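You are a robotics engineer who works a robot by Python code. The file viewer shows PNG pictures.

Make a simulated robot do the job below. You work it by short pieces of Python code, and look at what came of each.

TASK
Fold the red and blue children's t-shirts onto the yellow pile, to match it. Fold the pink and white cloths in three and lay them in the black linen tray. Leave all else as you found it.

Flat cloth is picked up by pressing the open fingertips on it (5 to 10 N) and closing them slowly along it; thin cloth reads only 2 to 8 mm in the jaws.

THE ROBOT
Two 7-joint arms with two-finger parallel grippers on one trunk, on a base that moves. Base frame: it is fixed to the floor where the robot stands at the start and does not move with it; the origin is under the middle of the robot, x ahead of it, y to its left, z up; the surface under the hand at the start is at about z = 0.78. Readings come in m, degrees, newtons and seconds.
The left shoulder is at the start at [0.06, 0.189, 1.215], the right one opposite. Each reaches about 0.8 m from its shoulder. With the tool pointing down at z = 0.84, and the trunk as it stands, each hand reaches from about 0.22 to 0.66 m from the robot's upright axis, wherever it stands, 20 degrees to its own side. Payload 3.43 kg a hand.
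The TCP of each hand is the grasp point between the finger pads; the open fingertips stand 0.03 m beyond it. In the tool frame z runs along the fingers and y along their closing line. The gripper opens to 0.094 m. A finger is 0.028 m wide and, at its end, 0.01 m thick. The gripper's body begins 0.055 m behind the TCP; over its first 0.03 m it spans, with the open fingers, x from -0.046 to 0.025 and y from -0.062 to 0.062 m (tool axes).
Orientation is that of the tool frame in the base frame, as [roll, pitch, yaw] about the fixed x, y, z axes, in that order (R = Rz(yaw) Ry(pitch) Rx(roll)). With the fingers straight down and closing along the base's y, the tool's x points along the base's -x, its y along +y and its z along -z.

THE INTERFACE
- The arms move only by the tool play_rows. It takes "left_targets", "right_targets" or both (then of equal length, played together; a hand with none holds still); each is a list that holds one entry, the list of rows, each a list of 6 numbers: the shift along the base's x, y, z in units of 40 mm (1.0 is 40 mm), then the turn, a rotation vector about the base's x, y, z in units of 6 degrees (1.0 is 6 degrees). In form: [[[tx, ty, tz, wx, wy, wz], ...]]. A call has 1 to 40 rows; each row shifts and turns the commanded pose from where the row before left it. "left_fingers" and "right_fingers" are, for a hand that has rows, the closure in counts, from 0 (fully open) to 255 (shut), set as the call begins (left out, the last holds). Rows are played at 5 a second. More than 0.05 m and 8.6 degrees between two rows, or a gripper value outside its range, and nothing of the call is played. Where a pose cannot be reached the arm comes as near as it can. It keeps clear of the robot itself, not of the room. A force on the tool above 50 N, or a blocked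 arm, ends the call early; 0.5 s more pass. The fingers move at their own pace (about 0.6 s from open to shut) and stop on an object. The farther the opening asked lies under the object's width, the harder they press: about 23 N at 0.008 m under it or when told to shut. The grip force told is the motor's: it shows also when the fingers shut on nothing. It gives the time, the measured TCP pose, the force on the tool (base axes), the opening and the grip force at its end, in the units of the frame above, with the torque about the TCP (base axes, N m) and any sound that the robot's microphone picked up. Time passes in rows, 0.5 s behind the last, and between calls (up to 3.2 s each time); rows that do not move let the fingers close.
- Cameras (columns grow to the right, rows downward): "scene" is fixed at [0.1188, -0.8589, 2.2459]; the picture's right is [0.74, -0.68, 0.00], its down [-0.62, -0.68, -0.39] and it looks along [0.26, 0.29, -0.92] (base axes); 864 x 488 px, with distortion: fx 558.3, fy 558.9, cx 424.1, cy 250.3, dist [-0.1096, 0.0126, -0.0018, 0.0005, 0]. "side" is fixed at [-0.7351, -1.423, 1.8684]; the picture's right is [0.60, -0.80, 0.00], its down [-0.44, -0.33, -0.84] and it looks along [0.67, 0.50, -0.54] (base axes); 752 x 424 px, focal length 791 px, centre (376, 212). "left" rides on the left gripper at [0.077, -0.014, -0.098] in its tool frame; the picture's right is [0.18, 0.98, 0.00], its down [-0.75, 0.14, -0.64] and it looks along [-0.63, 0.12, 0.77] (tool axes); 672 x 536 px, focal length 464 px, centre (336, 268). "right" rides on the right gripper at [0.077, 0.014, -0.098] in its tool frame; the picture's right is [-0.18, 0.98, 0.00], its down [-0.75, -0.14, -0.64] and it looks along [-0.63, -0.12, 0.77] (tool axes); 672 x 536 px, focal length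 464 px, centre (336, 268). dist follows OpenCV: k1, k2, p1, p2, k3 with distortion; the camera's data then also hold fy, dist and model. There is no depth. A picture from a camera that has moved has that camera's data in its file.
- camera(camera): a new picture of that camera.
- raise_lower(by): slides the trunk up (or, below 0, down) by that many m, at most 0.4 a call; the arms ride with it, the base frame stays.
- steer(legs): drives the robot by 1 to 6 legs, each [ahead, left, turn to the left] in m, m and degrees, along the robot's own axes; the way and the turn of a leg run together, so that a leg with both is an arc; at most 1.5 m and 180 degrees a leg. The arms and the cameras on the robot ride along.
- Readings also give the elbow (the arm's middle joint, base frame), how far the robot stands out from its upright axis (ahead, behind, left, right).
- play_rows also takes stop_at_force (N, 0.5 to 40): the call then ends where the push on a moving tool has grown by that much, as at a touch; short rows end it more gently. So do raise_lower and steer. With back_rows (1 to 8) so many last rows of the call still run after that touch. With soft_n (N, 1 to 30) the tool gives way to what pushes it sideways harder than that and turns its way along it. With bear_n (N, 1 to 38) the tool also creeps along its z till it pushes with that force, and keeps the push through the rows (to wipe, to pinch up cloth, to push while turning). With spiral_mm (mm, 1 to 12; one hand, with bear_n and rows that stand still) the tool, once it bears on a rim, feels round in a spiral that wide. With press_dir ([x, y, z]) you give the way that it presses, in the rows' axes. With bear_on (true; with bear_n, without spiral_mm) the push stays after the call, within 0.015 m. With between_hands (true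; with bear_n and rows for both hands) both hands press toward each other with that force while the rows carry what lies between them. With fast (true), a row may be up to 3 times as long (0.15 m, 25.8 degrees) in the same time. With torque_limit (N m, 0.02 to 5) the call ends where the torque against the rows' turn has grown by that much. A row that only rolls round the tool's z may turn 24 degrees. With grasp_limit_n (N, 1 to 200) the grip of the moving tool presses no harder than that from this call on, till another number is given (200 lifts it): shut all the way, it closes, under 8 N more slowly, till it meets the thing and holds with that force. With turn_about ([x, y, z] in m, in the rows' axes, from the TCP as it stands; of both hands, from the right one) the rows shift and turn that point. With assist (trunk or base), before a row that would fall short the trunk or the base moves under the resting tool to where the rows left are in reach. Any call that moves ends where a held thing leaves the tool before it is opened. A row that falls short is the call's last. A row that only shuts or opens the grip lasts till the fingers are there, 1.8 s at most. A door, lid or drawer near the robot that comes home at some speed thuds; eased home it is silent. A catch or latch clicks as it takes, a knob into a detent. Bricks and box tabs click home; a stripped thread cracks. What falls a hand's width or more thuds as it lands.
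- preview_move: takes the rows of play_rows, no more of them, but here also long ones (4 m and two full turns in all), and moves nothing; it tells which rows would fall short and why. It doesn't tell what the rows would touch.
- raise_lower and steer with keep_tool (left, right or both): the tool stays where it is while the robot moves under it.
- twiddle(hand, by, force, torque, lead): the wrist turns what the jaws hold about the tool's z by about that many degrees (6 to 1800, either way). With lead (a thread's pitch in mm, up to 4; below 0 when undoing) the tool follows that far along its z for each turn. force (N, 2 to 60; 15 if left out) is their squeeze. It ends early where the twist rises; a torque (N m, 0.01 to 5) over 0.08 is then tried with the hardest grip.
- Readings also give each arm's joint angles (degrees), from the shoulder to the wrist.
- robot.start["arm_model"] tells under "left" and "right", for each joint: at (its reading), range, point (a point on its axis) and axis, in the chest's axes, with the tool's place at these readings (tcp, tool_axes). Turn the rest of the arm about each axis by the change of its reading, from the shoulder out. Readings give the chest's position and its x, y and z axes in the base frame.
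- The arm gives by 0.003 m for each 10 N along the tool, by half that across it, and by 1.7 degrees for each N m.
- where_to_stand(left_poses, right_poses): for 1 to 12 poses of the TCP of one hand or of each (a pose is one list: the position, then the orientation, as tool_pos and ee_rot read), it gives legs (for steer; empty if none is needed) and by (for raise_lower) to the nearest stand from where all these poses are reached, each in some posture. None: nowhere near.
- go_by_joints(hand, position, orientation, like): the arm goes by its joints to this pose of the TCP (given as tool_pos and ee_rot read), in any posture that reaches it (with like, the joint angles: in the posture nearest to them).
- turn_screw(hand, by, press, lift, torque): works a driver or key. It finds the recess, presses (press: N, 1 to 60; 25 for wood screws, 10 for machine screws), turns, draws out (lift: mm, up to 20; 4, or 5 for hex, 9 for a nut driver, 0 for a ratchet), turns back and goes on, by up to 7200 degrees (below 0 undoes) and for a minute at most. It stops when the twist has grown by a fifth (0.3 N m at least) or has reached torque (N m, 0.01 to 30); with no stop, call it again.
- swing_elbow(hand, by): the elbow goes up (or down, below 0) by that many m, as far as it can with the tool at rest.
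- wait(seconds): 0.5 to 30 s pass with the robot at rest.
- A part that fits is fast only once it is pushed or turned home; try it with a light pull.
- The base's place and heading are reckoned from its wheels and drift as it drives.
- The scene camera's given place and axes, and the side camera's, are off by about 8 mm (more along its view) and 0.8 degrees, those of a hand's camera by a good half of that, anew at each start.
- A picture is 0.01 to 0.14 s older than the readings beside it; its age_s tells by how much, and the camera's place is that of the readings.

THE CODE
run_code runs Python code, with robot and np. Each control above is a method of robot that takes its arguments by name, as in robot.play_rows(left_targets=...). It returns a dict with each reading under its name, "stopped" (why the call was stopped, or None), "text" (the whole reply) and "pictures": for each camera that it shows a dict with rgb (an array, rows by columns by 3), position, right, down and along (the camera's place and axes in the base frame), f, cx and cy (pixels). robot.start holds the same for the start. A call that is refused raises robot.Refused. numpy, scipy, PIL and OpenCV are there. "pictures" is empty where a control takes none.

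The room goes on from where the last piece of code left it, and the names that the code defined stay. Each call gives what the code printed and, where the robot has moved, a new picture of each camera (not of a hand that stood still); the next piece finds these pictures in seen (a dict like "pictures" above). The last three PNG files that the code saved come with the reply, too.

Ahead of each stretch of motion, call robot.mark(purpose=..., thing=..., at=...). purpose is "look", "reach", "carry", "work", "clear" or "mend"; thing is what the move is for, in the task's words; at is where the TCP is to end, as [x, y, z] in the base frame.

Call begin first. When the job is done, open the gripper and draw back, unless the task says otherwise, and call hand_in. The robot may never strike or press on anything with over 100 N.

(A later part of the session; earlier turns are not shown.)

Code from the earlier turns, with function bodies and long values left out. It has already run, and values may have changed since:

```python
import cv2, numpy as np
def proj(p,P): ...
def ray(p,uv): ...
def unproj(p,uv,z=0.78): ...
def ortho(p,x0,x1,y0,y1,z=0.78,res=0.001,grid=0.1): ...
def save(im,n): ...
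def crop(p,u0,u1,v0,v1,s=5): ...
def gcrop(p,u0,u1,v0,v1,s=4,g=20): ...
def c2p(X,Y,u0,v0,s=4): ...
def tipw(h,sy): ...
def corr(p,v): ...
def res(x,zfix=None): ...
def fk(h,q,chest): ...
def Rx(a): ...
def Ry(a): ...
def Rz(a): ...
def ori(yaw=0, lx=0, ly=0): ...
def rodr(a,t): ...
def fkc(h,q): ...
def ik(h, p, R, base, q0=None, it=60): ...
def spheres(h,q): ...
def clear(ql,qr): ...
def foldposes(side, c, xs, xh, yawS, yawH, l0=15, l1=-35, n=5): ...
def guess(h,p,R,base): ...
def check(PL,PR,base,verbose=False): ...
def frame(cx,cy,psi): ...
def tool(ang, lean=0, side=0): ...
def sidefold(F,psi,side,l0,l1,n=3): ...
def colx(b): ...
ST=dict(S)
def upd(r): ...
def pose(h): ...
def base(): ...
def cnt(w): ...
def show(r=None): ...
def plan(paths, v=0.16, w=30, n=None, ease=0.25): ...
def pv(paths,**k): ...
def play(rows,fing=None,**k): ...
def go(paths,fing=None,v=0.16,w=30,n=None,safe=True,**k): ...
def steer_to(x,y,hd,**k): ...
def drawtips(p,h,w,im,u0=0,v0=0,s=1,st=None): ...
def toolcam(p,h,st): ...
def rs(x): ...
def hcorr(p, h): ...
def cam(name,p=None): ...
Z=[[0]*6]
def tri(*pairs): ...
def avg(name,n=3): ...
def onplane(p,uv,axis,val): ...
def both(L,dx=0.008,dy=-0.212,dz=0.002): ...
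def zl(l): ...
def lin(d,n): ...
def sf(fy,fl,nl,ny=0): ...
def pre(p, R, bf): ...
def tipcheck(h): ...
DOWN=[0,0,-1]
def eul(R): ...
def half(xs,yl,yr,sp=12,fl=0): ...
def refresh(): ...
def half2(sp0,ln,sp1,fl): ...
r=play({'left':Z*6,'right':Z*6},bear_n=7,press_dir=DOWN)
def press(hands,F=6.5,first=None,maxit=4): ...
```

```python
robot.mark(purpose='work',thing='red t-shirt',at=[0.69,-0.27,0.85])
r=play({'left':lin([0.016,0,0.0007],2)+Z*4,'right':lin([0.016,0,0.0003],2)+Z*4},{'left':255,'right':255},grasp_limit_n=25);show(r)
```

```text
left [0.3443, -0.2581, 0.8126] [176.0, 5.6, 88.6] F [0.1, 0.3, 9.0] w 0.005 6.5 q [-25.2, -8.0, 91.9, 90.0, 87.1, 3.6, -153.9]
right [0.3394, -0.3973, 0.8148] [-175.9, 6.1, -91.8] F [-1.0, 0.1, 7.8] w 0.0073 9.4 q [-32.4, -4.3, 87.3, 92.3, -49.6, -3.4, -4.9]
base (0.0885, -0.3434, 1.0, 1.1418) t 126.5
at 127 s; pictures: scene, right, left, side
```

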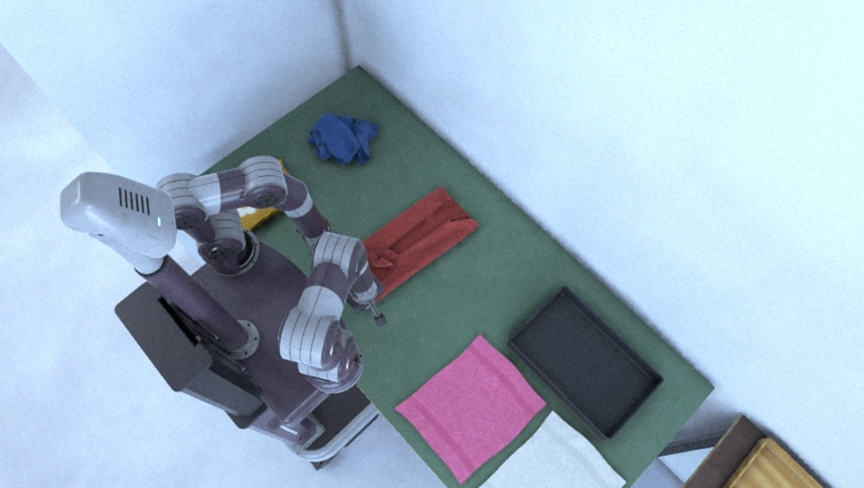

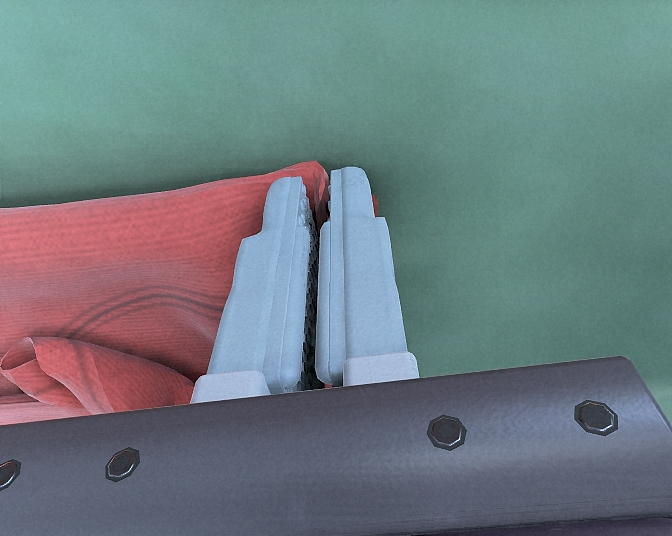

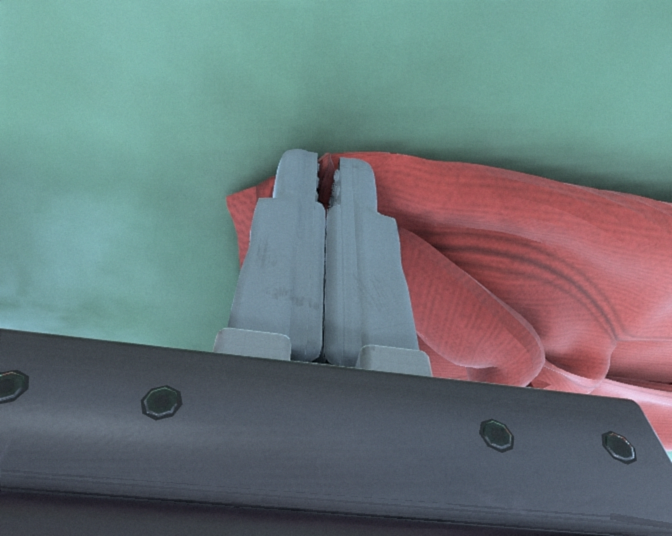

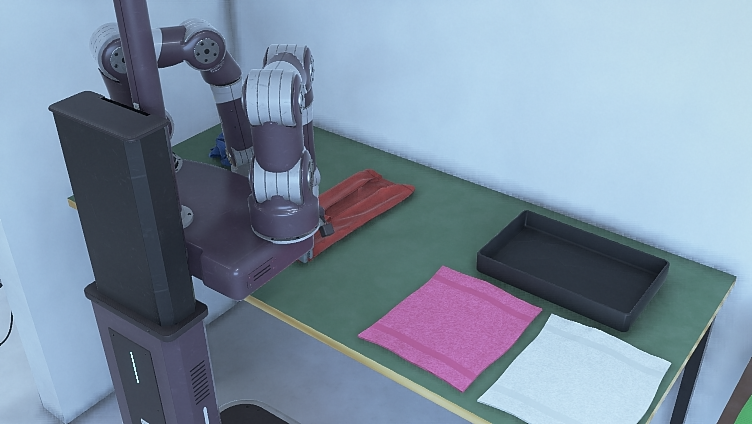

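```python
def hp(L):
    P={'left':[],'right':[]}
    for x,z,l,sp in L:
        dy=-0.055*(x-0.345);o=0.03*(np.sin(np.radians(sp))-np.sin(np.radians(6)))
        P['left'].append(([x,-0.258+dy+o,z],Ry(-l)@tool(-91,sp)));P['right'].append(([x-0.006,-0.3973+dy-o,z+0.002],Ry(-l)@tool(88,sp)))
    return P
r=go(hp(((0.362,0.87,3,13),(0.42,0.945,1,20),(0.52,0.982,0,20))),{'left':255,'right':255},v=0.11,grasp_limit_n=200);show(r)
sd_=avg('side');save(gcrop(sd_,270,440,120,280,6),'c1.png')
```

```text
left [0.5209, -0.2599, 0.9792] [-179.9, 20.3, 88.9] F [-0.5, 0.3, -0.5] w 0.0022 23.1 q [-6.2, 22.4, 23.2, 100.8, 34.7, 37.3, -114.5]
right [0.5146, -0.4138, 0.9807] [-180.0, 19.9, -91.9] F [-0.1, 0.0, -0.5] w 0.005 4.0 q [-6.7, 33.8, -2.4, 119.8, -140.2, -31.6, 64.8]
base (0.0884, -0.3434, 1.0, 1.145) t 129.7
at 130 s; pictures: scene, right, left, side, c1.png
```

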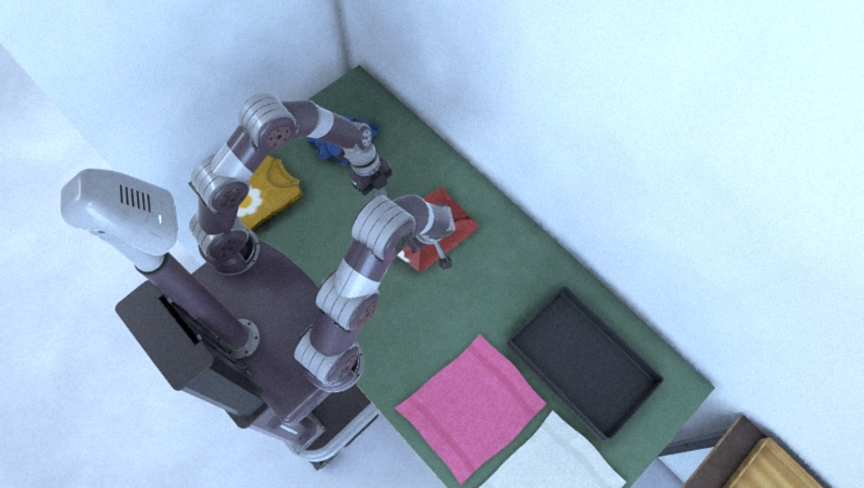

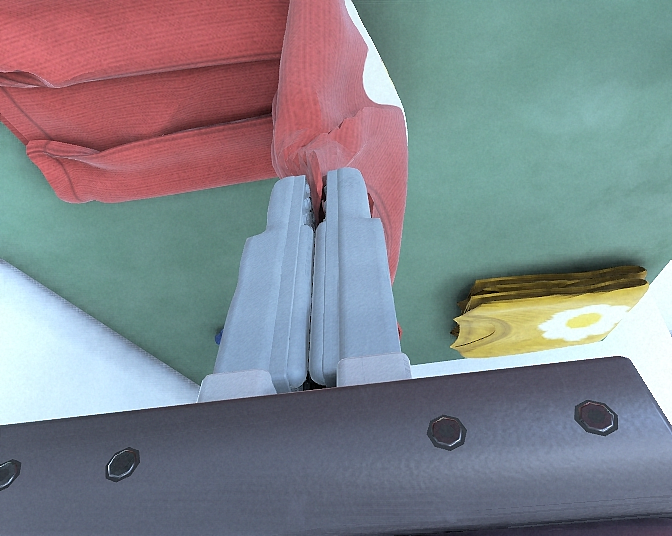

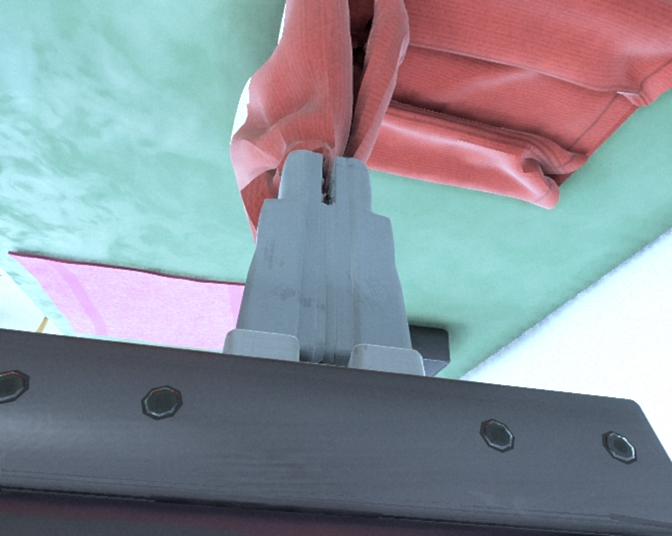

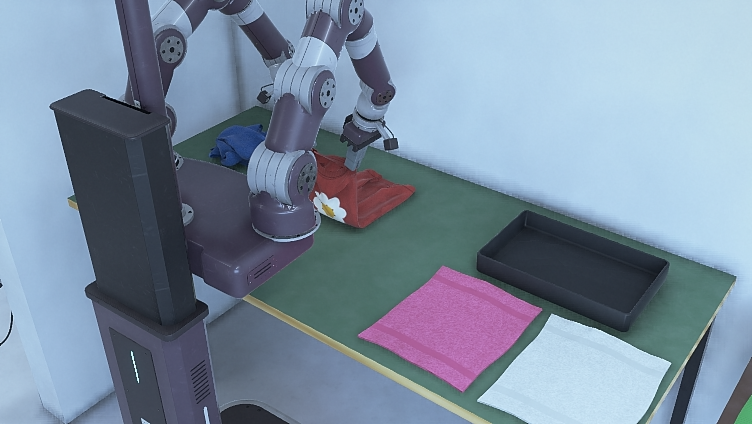

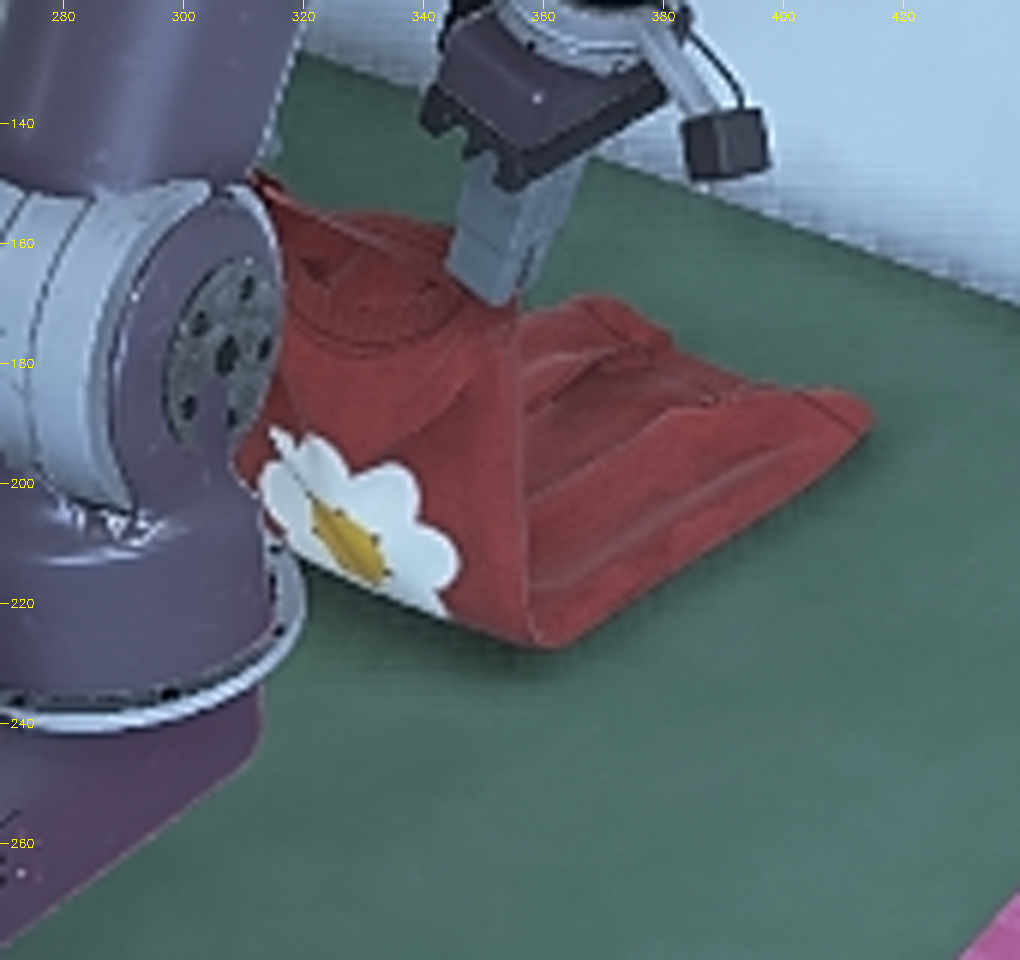

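```python
r=go(hp(((0.615,0.953,0,20),(0.675,0.895,0,20),(0.703,0.847,0,20))),v=0.1);show(r)
sd_=avg('side');sc_=avg('scene');save(gcrop(sd_,290,460,110,270,6),'c1.png')
save(np.hstack([ortho(sc_,0.4,0.85,-0.55,-0.1,z=0.80,res=0.0007,grid=0.05),ortho(sd_,0.4,0.85,-0.55,-0.1,z=0.80,res=0.0007,grid=0.05)]),'c2.png')
```

```text
left [0.7023, -0.2713, 0.8486] [180.0, 19.6, 89.2] F [-0.2, 0.6, -0.6] w 0.0022 23.1 q [-5.9, 80.4, -4.8, 51.1, 24.4, 54.1, -100.5]
right [0.6974, -0.424, 0.8492] [-179.9, 20.0, -91.8] F [-0.5, 0.4, -0.1] w 0.0051 4.3 q [-3.1, 78.0, -7.4, 61.3, -153.2, -48.9, 78.0]
base (0.0885, -0.3434, 1.0, 1.1455) t 134.4
at 135 s; pictures: scene, right, left, side, c1.png, c2.png
```

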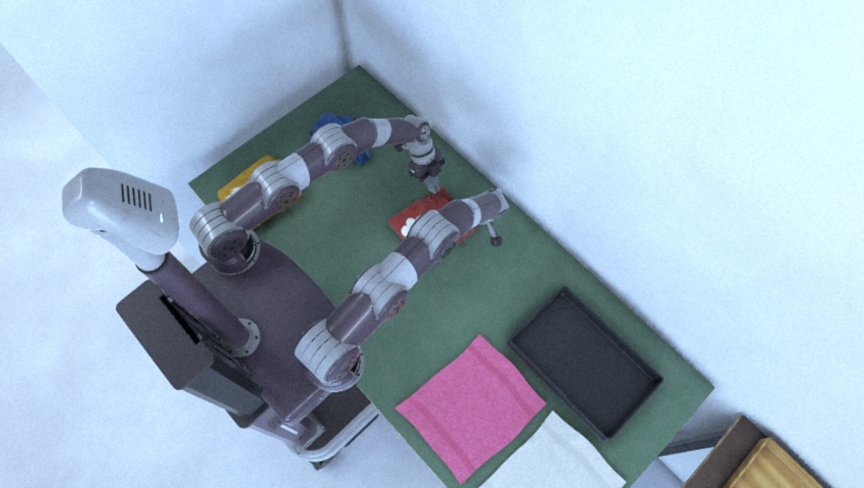

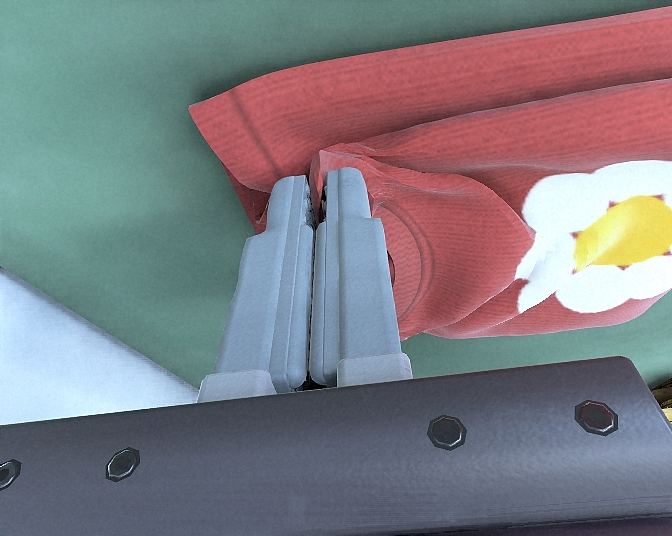

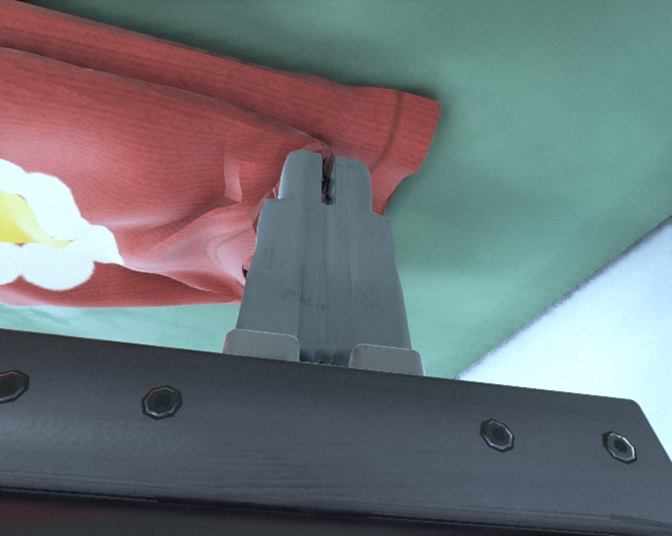

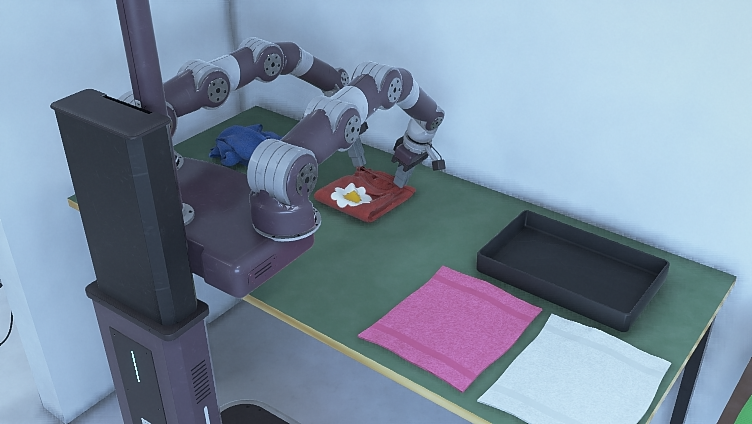

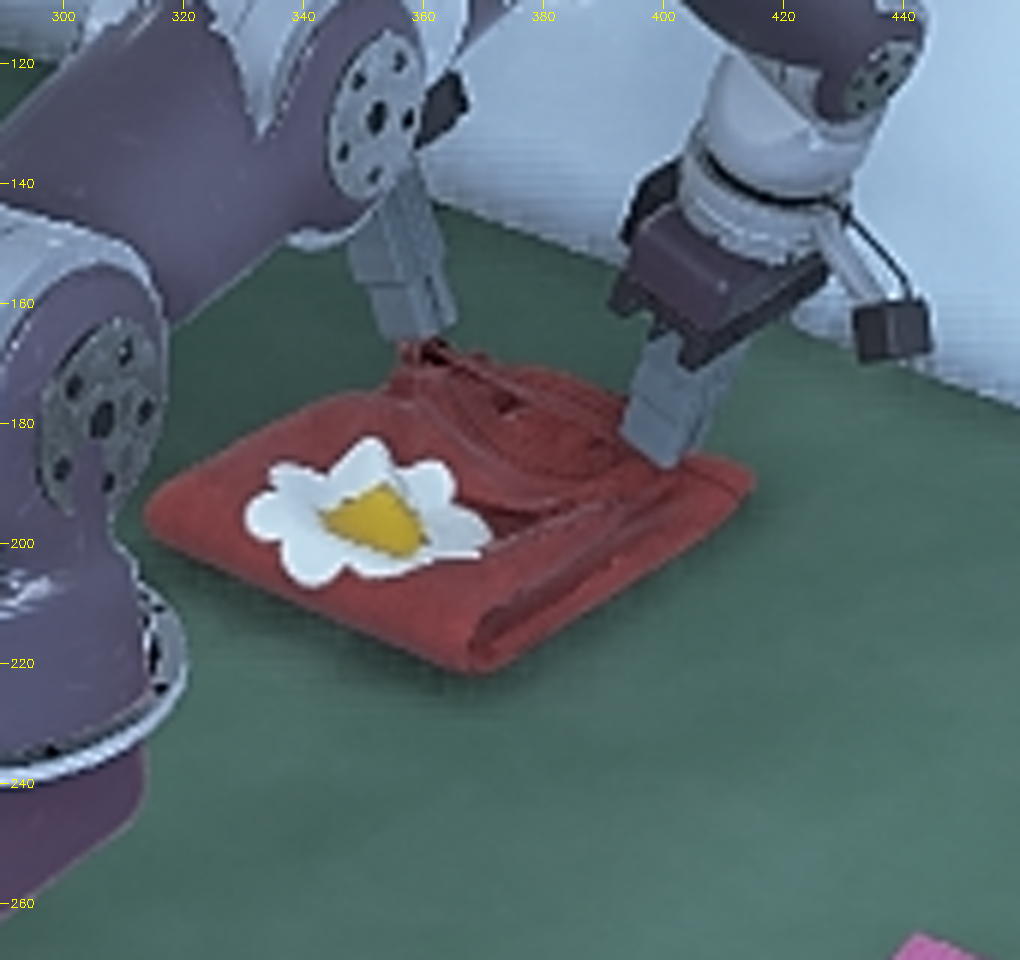

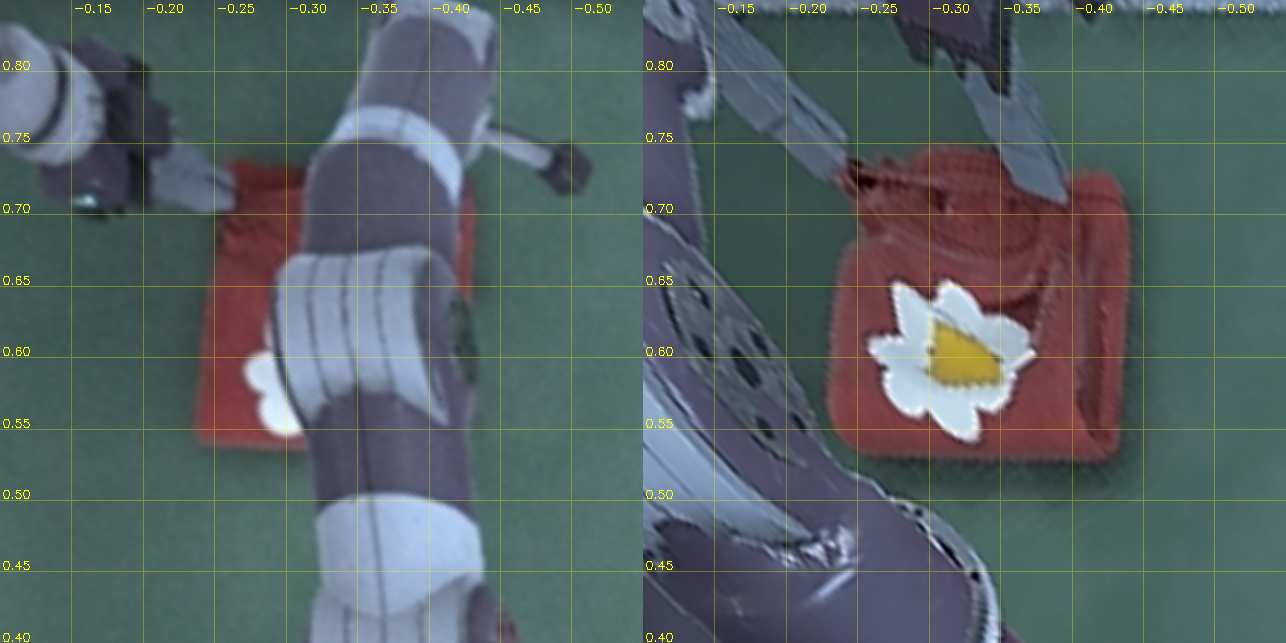

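```python
robot.mark(purpose='clear',thing='red t-shirt',at=[0.76,-0.275,0.88])
P=hp(((0.725,0.85,7,20),(0.755,0.852,15,20),(0.775,0.86,21,20),(0.76,0.90,21,20)))
pv(P,v=0.07)
r=play({'left':Z*1,'right':Z*1},{'left':cnt(0.05),'right':cnt(0.05)})
r=go(P,v=0.07);show(r)
sd_=avg('side');sc_=avg('scene');save(gcrop(sd_,290,460,110,270,6),'c1.png')
save(np.hstack([ortho(sc_,0.4,0.85,-0.55,-0.1,z=0.80,res=0.0007,grid=0.05),ortho(sd_,0.4,0.85,-0.55,-0.1,z=0.80,res=0.0007,grid=0.05)]),'c2.png')
```

```text
preview 11 every row is in reach
left [0.7608, -0.2733, 0.8998] [157.9, 18.3, 81.5] F [-0.3, 0.6, -0.4] w 0.0501 0.0 q [-6.0, 70.8, -0.8, 57.6, 33.4, 34.7, -114.6]
right [0.7542, -0.4267, 0.9028] [-157.7, 19.3, -84.5] F [-0.7, -0.1, -0.9] w 0.0498 0.0 q [-2.9, 68.8, -4.6, 68.4, -140.9, -30.2, 60.8]
base (0.0885, -0.3434, 1.0, 1.1455) t 139.2
at 139 s; pictures: scene, right, left, side, c1.png, c2.png
```

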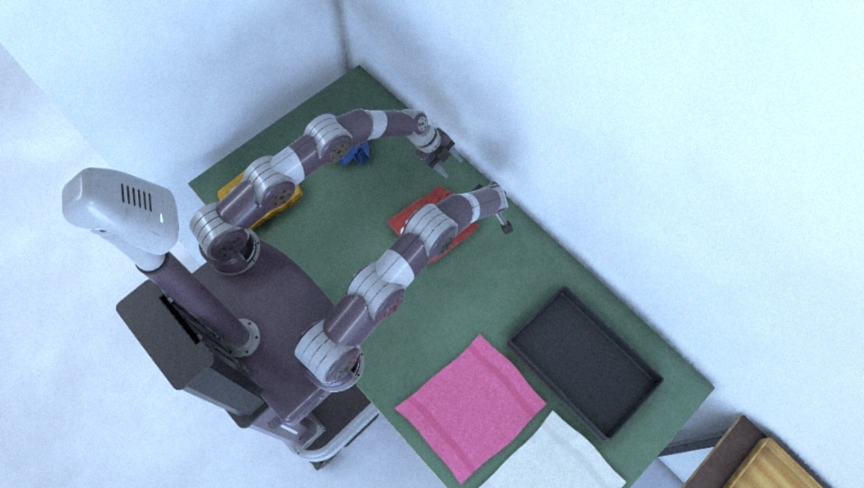

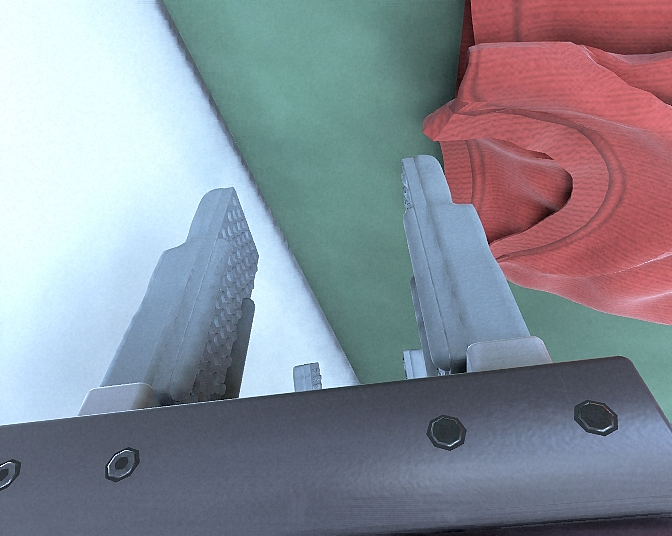

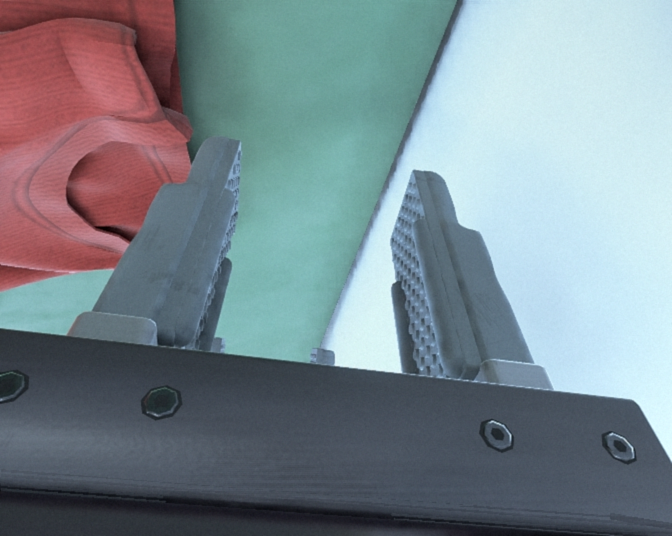

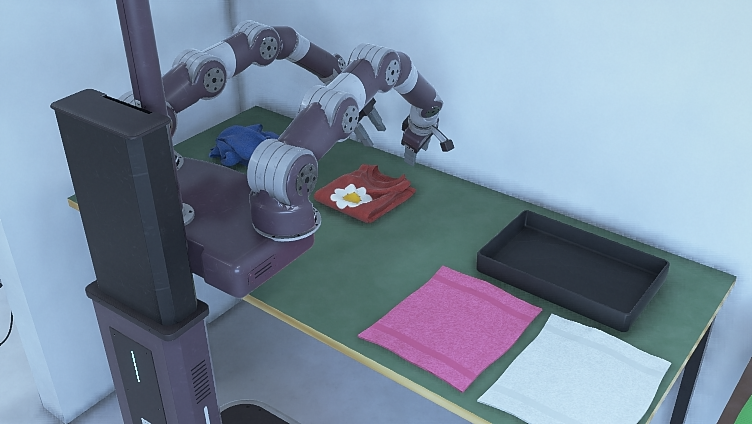

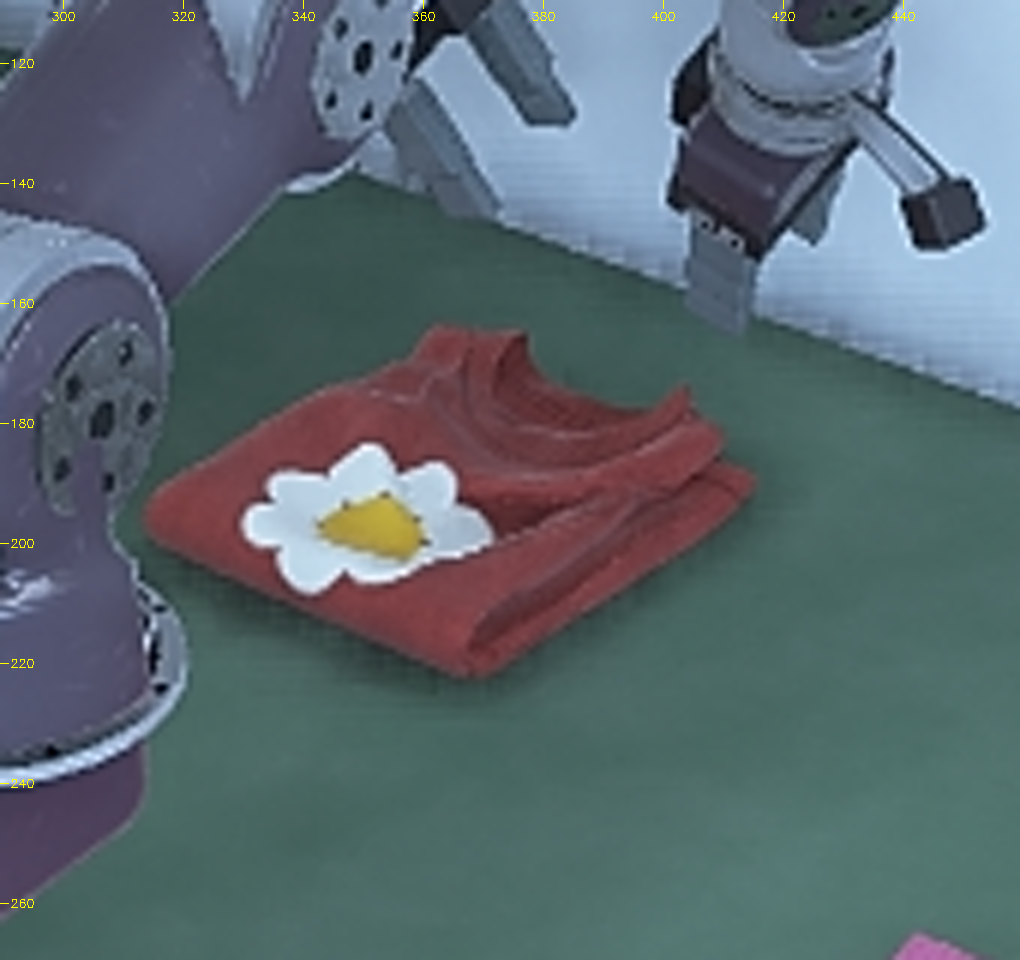

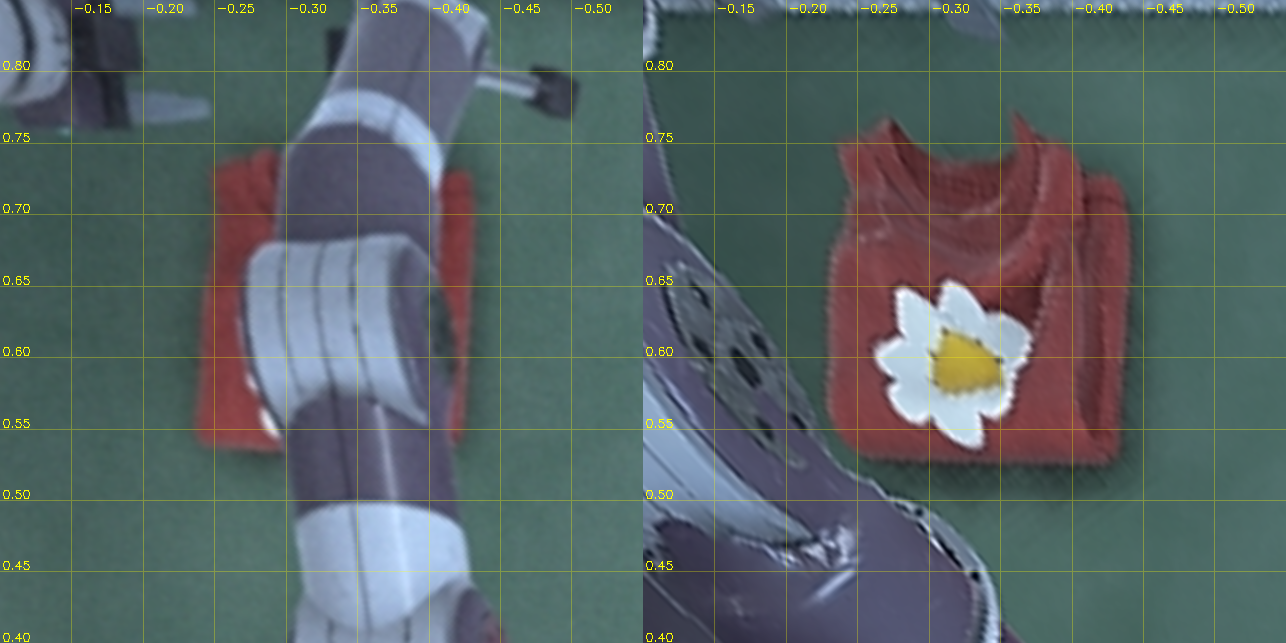

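```python
RL=Rz(-3)@Rx(-14)@tool(0);RR=Rz(-3)@Rx(14)@tool(0)
P={'left':[([0.64,-0.258,0.905],RL)],'right':[([0.635,-0.425,0.905],RR)]}
pv(P,v=0.15,w=40)
P2={'left':P['left']+[([0.66,-0.26,0.815],RL),([0.66,-0.28,0.815],RL),([0.66,-0.28,0.93],RL),([0.46,-0.28,0.93],RL)],'right':P['right']+[([0.655,-0.42,0.815],RR),([0.655,-0.40,0.815],RR),([0.655,-0.40,0.93],RR),([0.455,-0.40,0.93],RR)]}
pv(P2,v=0.15,w=40)
```

```text
preview 15 every row is in reach
preview 29 right hand would fall short: row 18, 19, 20, 21 (row 18: joint 7 at its end (1 is at the shoulder); short by 0.006 m and 0.0 degrees; another posture of the arm reaches the last pose; with assist the robot looks for a place from which the rows are in reach)
at 139 s; pictures: scene, side
```

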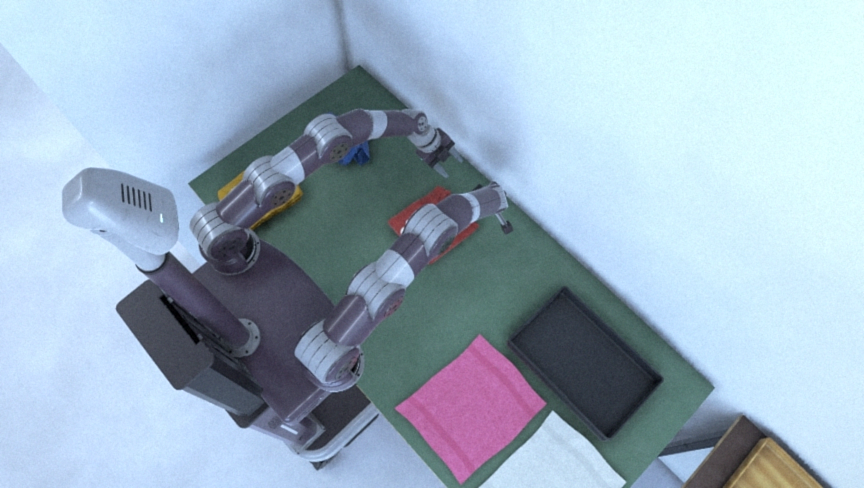

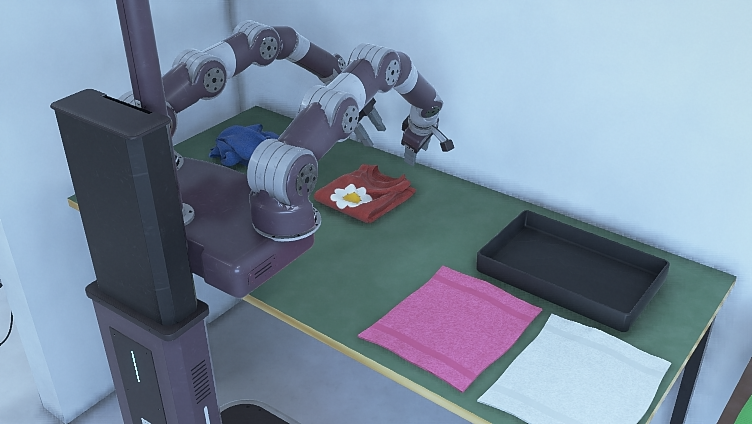

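```python
def jpath(h,p,R,verbose=True):
    b=base();q1,e=ik(h,p,R,b,guess(h,p,R,b));q0=np.array(ST[h+'_joint angles']);o='right' if h=='left' else 'left'
    print(np.round(q1),round(e,4))
    for s in np.linspace(0,1,7):
        q=q0+(q1-q0)*s;t,Rt,_,_=fkc(h,q);tw=Rz(b[2])@t+[b[0],b[1],b[3]];Rw=Rz(b[2])@Rt
        cl=clear(q,ST[o+'_joint angles']) if h=='left' else clear(ST[o+'_joint angles'],q)
        if verbose: print(np.round(tw+Rw@[0,0,.03],3),np.round(tw+Rw@[.09,0,-.1],3),np.round(cl,3))
    return q1
robot.mark(purpose='reach',thing='red t-shirt',at=[0.66,-0.26,0.815])
r=go({'left':[([0.64,-0.255,0.905],RL)]},{'left':cnt(0.05)},v=0.15,w=45);show(r)
q1=jpath('right',[0.635,-0.428,0.905],RR)
```

```text
left [0.6389, -0.2557, 0.9045] [-166.2, 0.1, 177.1] F [-0.2, 0.6, -0.2] w 0.0501 0.1 q [-7.0, 57.3, 1.9, 78.7, 20.4, 42.9, -12.0]
right [0.7543, -0.4267, 0.9026] [-157.7, 19.3, -84.5] F [-0.7, 0.1, -0.8] w 0.0498 0.1 q [-2.9, 68.8, -4.6, 68.3, -140.9, -30.2, 60.9]
base (0.0885, -0.3434, 1.0, 1.1455) t 142.4
[-5. 49. 18. 72. 21. 41. -7.] 0.0
[ 0.761 -0.414  0.88 ] [ 0.723 -0.543  0.964] [0.102 0.296]
[ 0.808 -0.414  0.914] [ 0.724 -0.536  0.969] [0.098 0.296]
[ 0.83  -0.449  0.93 ] [ 0.708 -0.54   0.972] [0.112 0.296]
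[ 0.815 -0.492  0.921] [ 0.673 -0.542  0.97 ] [0.125 0.296]
[ 0.765 -0.51   0.895] [ 0.626 -0.526  0.97 ] [0.124 0.296]
[ 0.696 -0.486  0.873] [ 0.579 -0.493  0.979] [0.103 0.296]
[ 0.635 -0.421  0.876] [ 0.544 -0.447  1.002] [0.067 0.29 ]
at 142 s; pictures: scene, left, side
```

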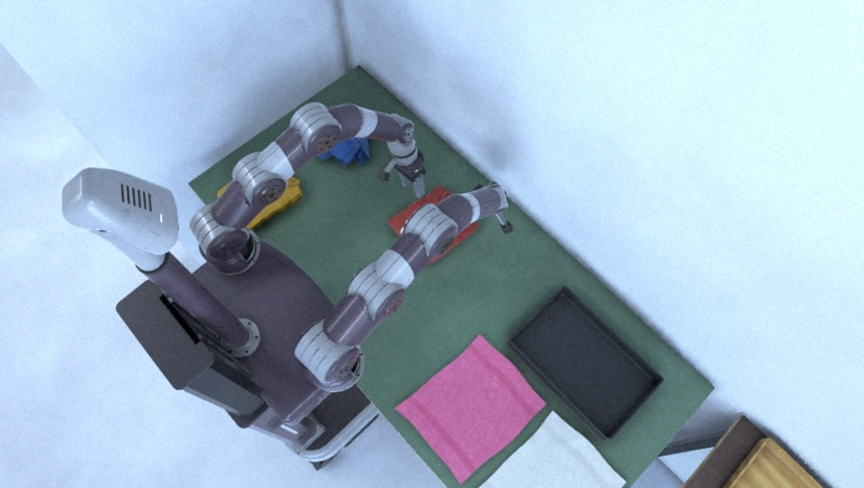

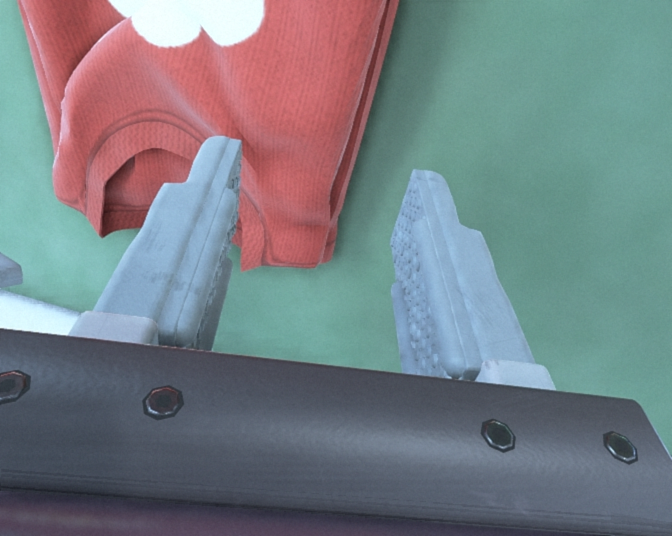

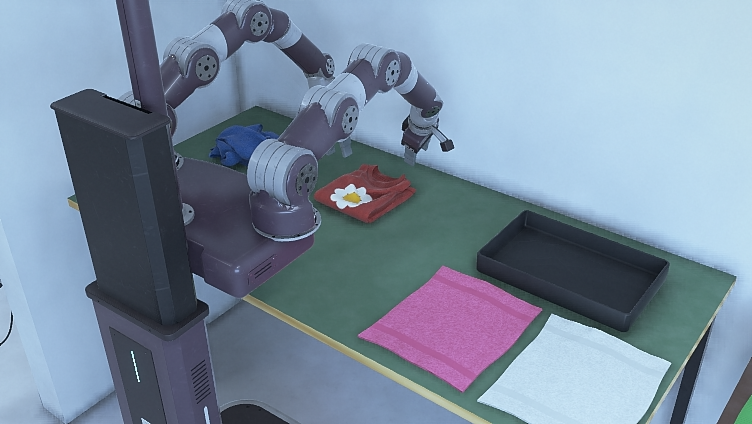

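```python
r=go({'right':[([0.66,-0.44,0.915],pose('right')[1])]},v=0.15);show(r)
q1=jpath('right',[0.635,-0.428,0.905],RR)
r=upd(robot.go_by_joints(hand='right',position=[0.635,-0.428,0.905],orientation=eul(RR),like=q1.tolist()));show(r)
L=cam('left');Rr=cam('right');sd_=avg('side');sc_=avg('scene')
save(np.hstack([ortho(L,0.52,0.80,-0.46,-0.20,z=0.795,res=0.0004,grid=0.02),ortho(Rr,0.52,0.80,-0.47,-0.21,z=0.795,res=0.0004,grid=0.02)]),'c1.png')
```

```text
left [0.6391, -0.2557, 0.9044] [-166.2, 0.1, 176.9] F [-0.2, 0.3, -0.3] w 0.0501 0.0 q [-7.0, 57.5, 1.8, 78.4, 20.3, 43.1, -12.1]
right [0.6594, -0.4403, 0.9152] [-157.6, 19.3, -84.5] F [-0.4, 0.1, -0.7] w 0.0498 0.0 q [-2.0, 46.7, 10.3, 92.8, -110.5, -20.1, 26.9]
base (0.0885, -0.3434, 1.0, 1.1455) t 144.0
[-5. 49. 18. 72. 21. 41. -7.] 0.0
[ 0.666 -0.428  0.892] [ 0.628 -0.557  0.975] [0.112 0.28 ]
[ 0.714 -0.456  0.902] [ 0.63  -0.565  0.98 ] [0.111 0.283]
[ 0.732 -0.491  0.903] [ 0.617 -0.568  0.98 ] [0.118 0.287]
[ 0.723 -0.515  0.895] [ 0.596 -0.558  0.978] [0.124 0.291]
[ 0.694 -0.514  0.88 ] [ 0.572 -0.533  0.978] [0.118 0.294]
[ 0.661 -0.481  0.87 ] [ 0.553 -0.494  0.985] [0.099 0.297]
[ 0.635 -0.421  0.876] [ 0.544 -0.447  1.002] [0.067 0.29 ]
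left [0.6392, -0.2558, 0.9044] [-166.2, 0.1, 176.9] F [-0.4, 0.3, -0.3] w 0.0501 0.1 q [-7.0, 57.3, 1.2, 79.0, 20.3, 43.3, -12.0]
right [0.6353, -0.4282, 0.9045] [165.9, 0.2, 176.9] F [-0.3, 0.1, -0.2] w 0.0498 0.0 q [-5.5, 48.5, 15.2, 75.3, 21.7, 40.3, -7.0]
base (0.0885, -0.3434, 1.0, 1.1418) t 146.8
at 147 s; pictures: scene, right, side, c1.png
```

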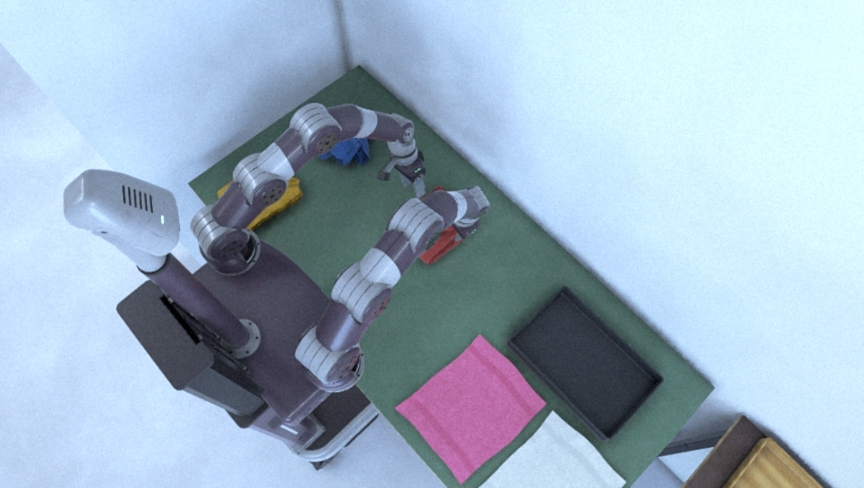

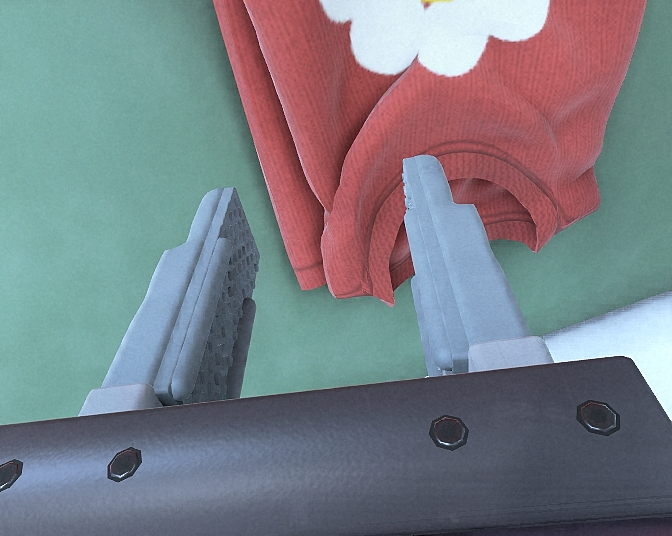

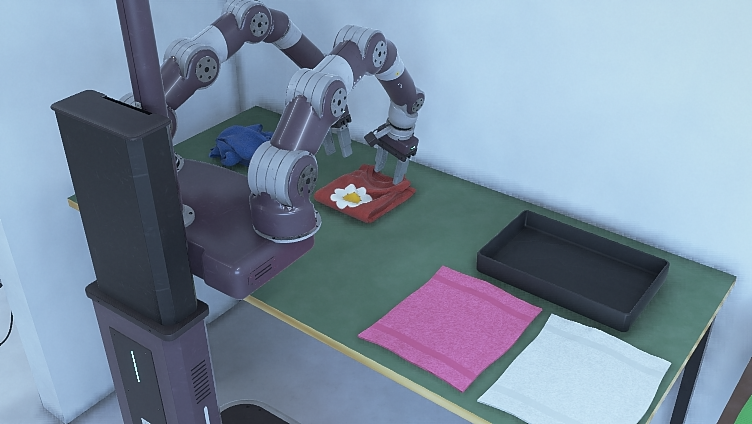

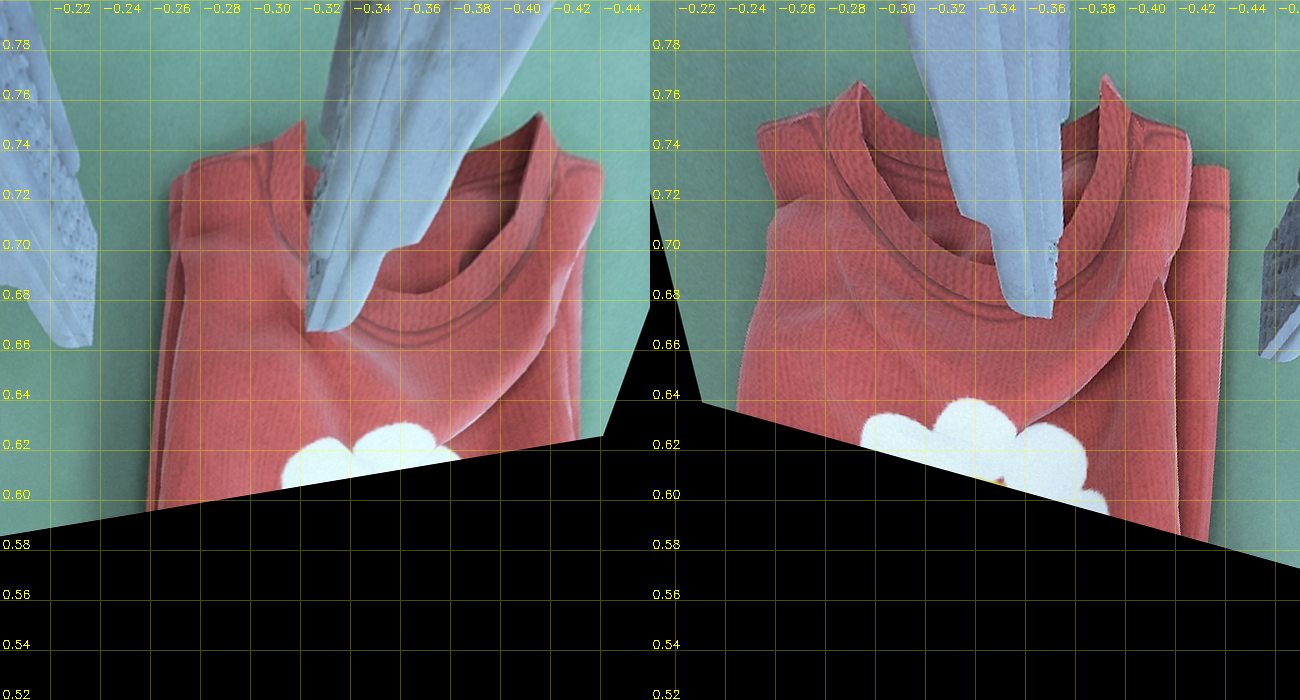

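```python
P={'left':[([0.657,-0.273,0.865],RL),([0.657,-0.274,0.822],RL)],'right':[([0.653,-0.427,0.865],RR),([0.653,-0.426,0.824],RR)]}
r=go(P,{'left':cnt(0.046),'right':cnt(0.05)},v=0.08);show(r)
r=play({'left':Z*7,'right':Z*7},bear_n=7,press_dir=DOWN);show(r)
```

```text
left [0.6562, -0.2737, 0.822] [-166.2, 0.0, 176.9] F [-0.5, 0.4, 0.2] w 0.046 0.3 q [-8.8, 71.6, 1.5, 66.3, 21.1, 41.2, -11.2]
right [0.6521, -0.4257, 0.8243] [166.3, -0.2, 176.9] F [-0.3, 0.1, -0.1] w 0.0498 0.1 q [-5.7, 62.7, 14.7, 64.2, 22.2, 38.2, -7.7]
base (0.0885, -0.3434, 1.0, 1.1418) t 148.7
left [0.6567, -0.2737, 0.8145] [-166.0, 0.1, 176.9] F [-0.2, 0.3, 5.7] w 0.046 0.0 q [-8.7, 73.2, 1.4, 64.9, 21.5, 41.3, -11.7]
right [0.6527, -0.4257, 0.8196] [166.6, 0.0, 176.8] F [-2.8, -0.6, 6.7] w 0.0496 0.0 q [-5.8, 63.9, 14.5, 63.2, 21.7, 38.0, -7.1]
base (0.0884, -0.3434, 0.9, 1.1423) t 150.3
at 150 s; pictures: scene, right, left, side
```

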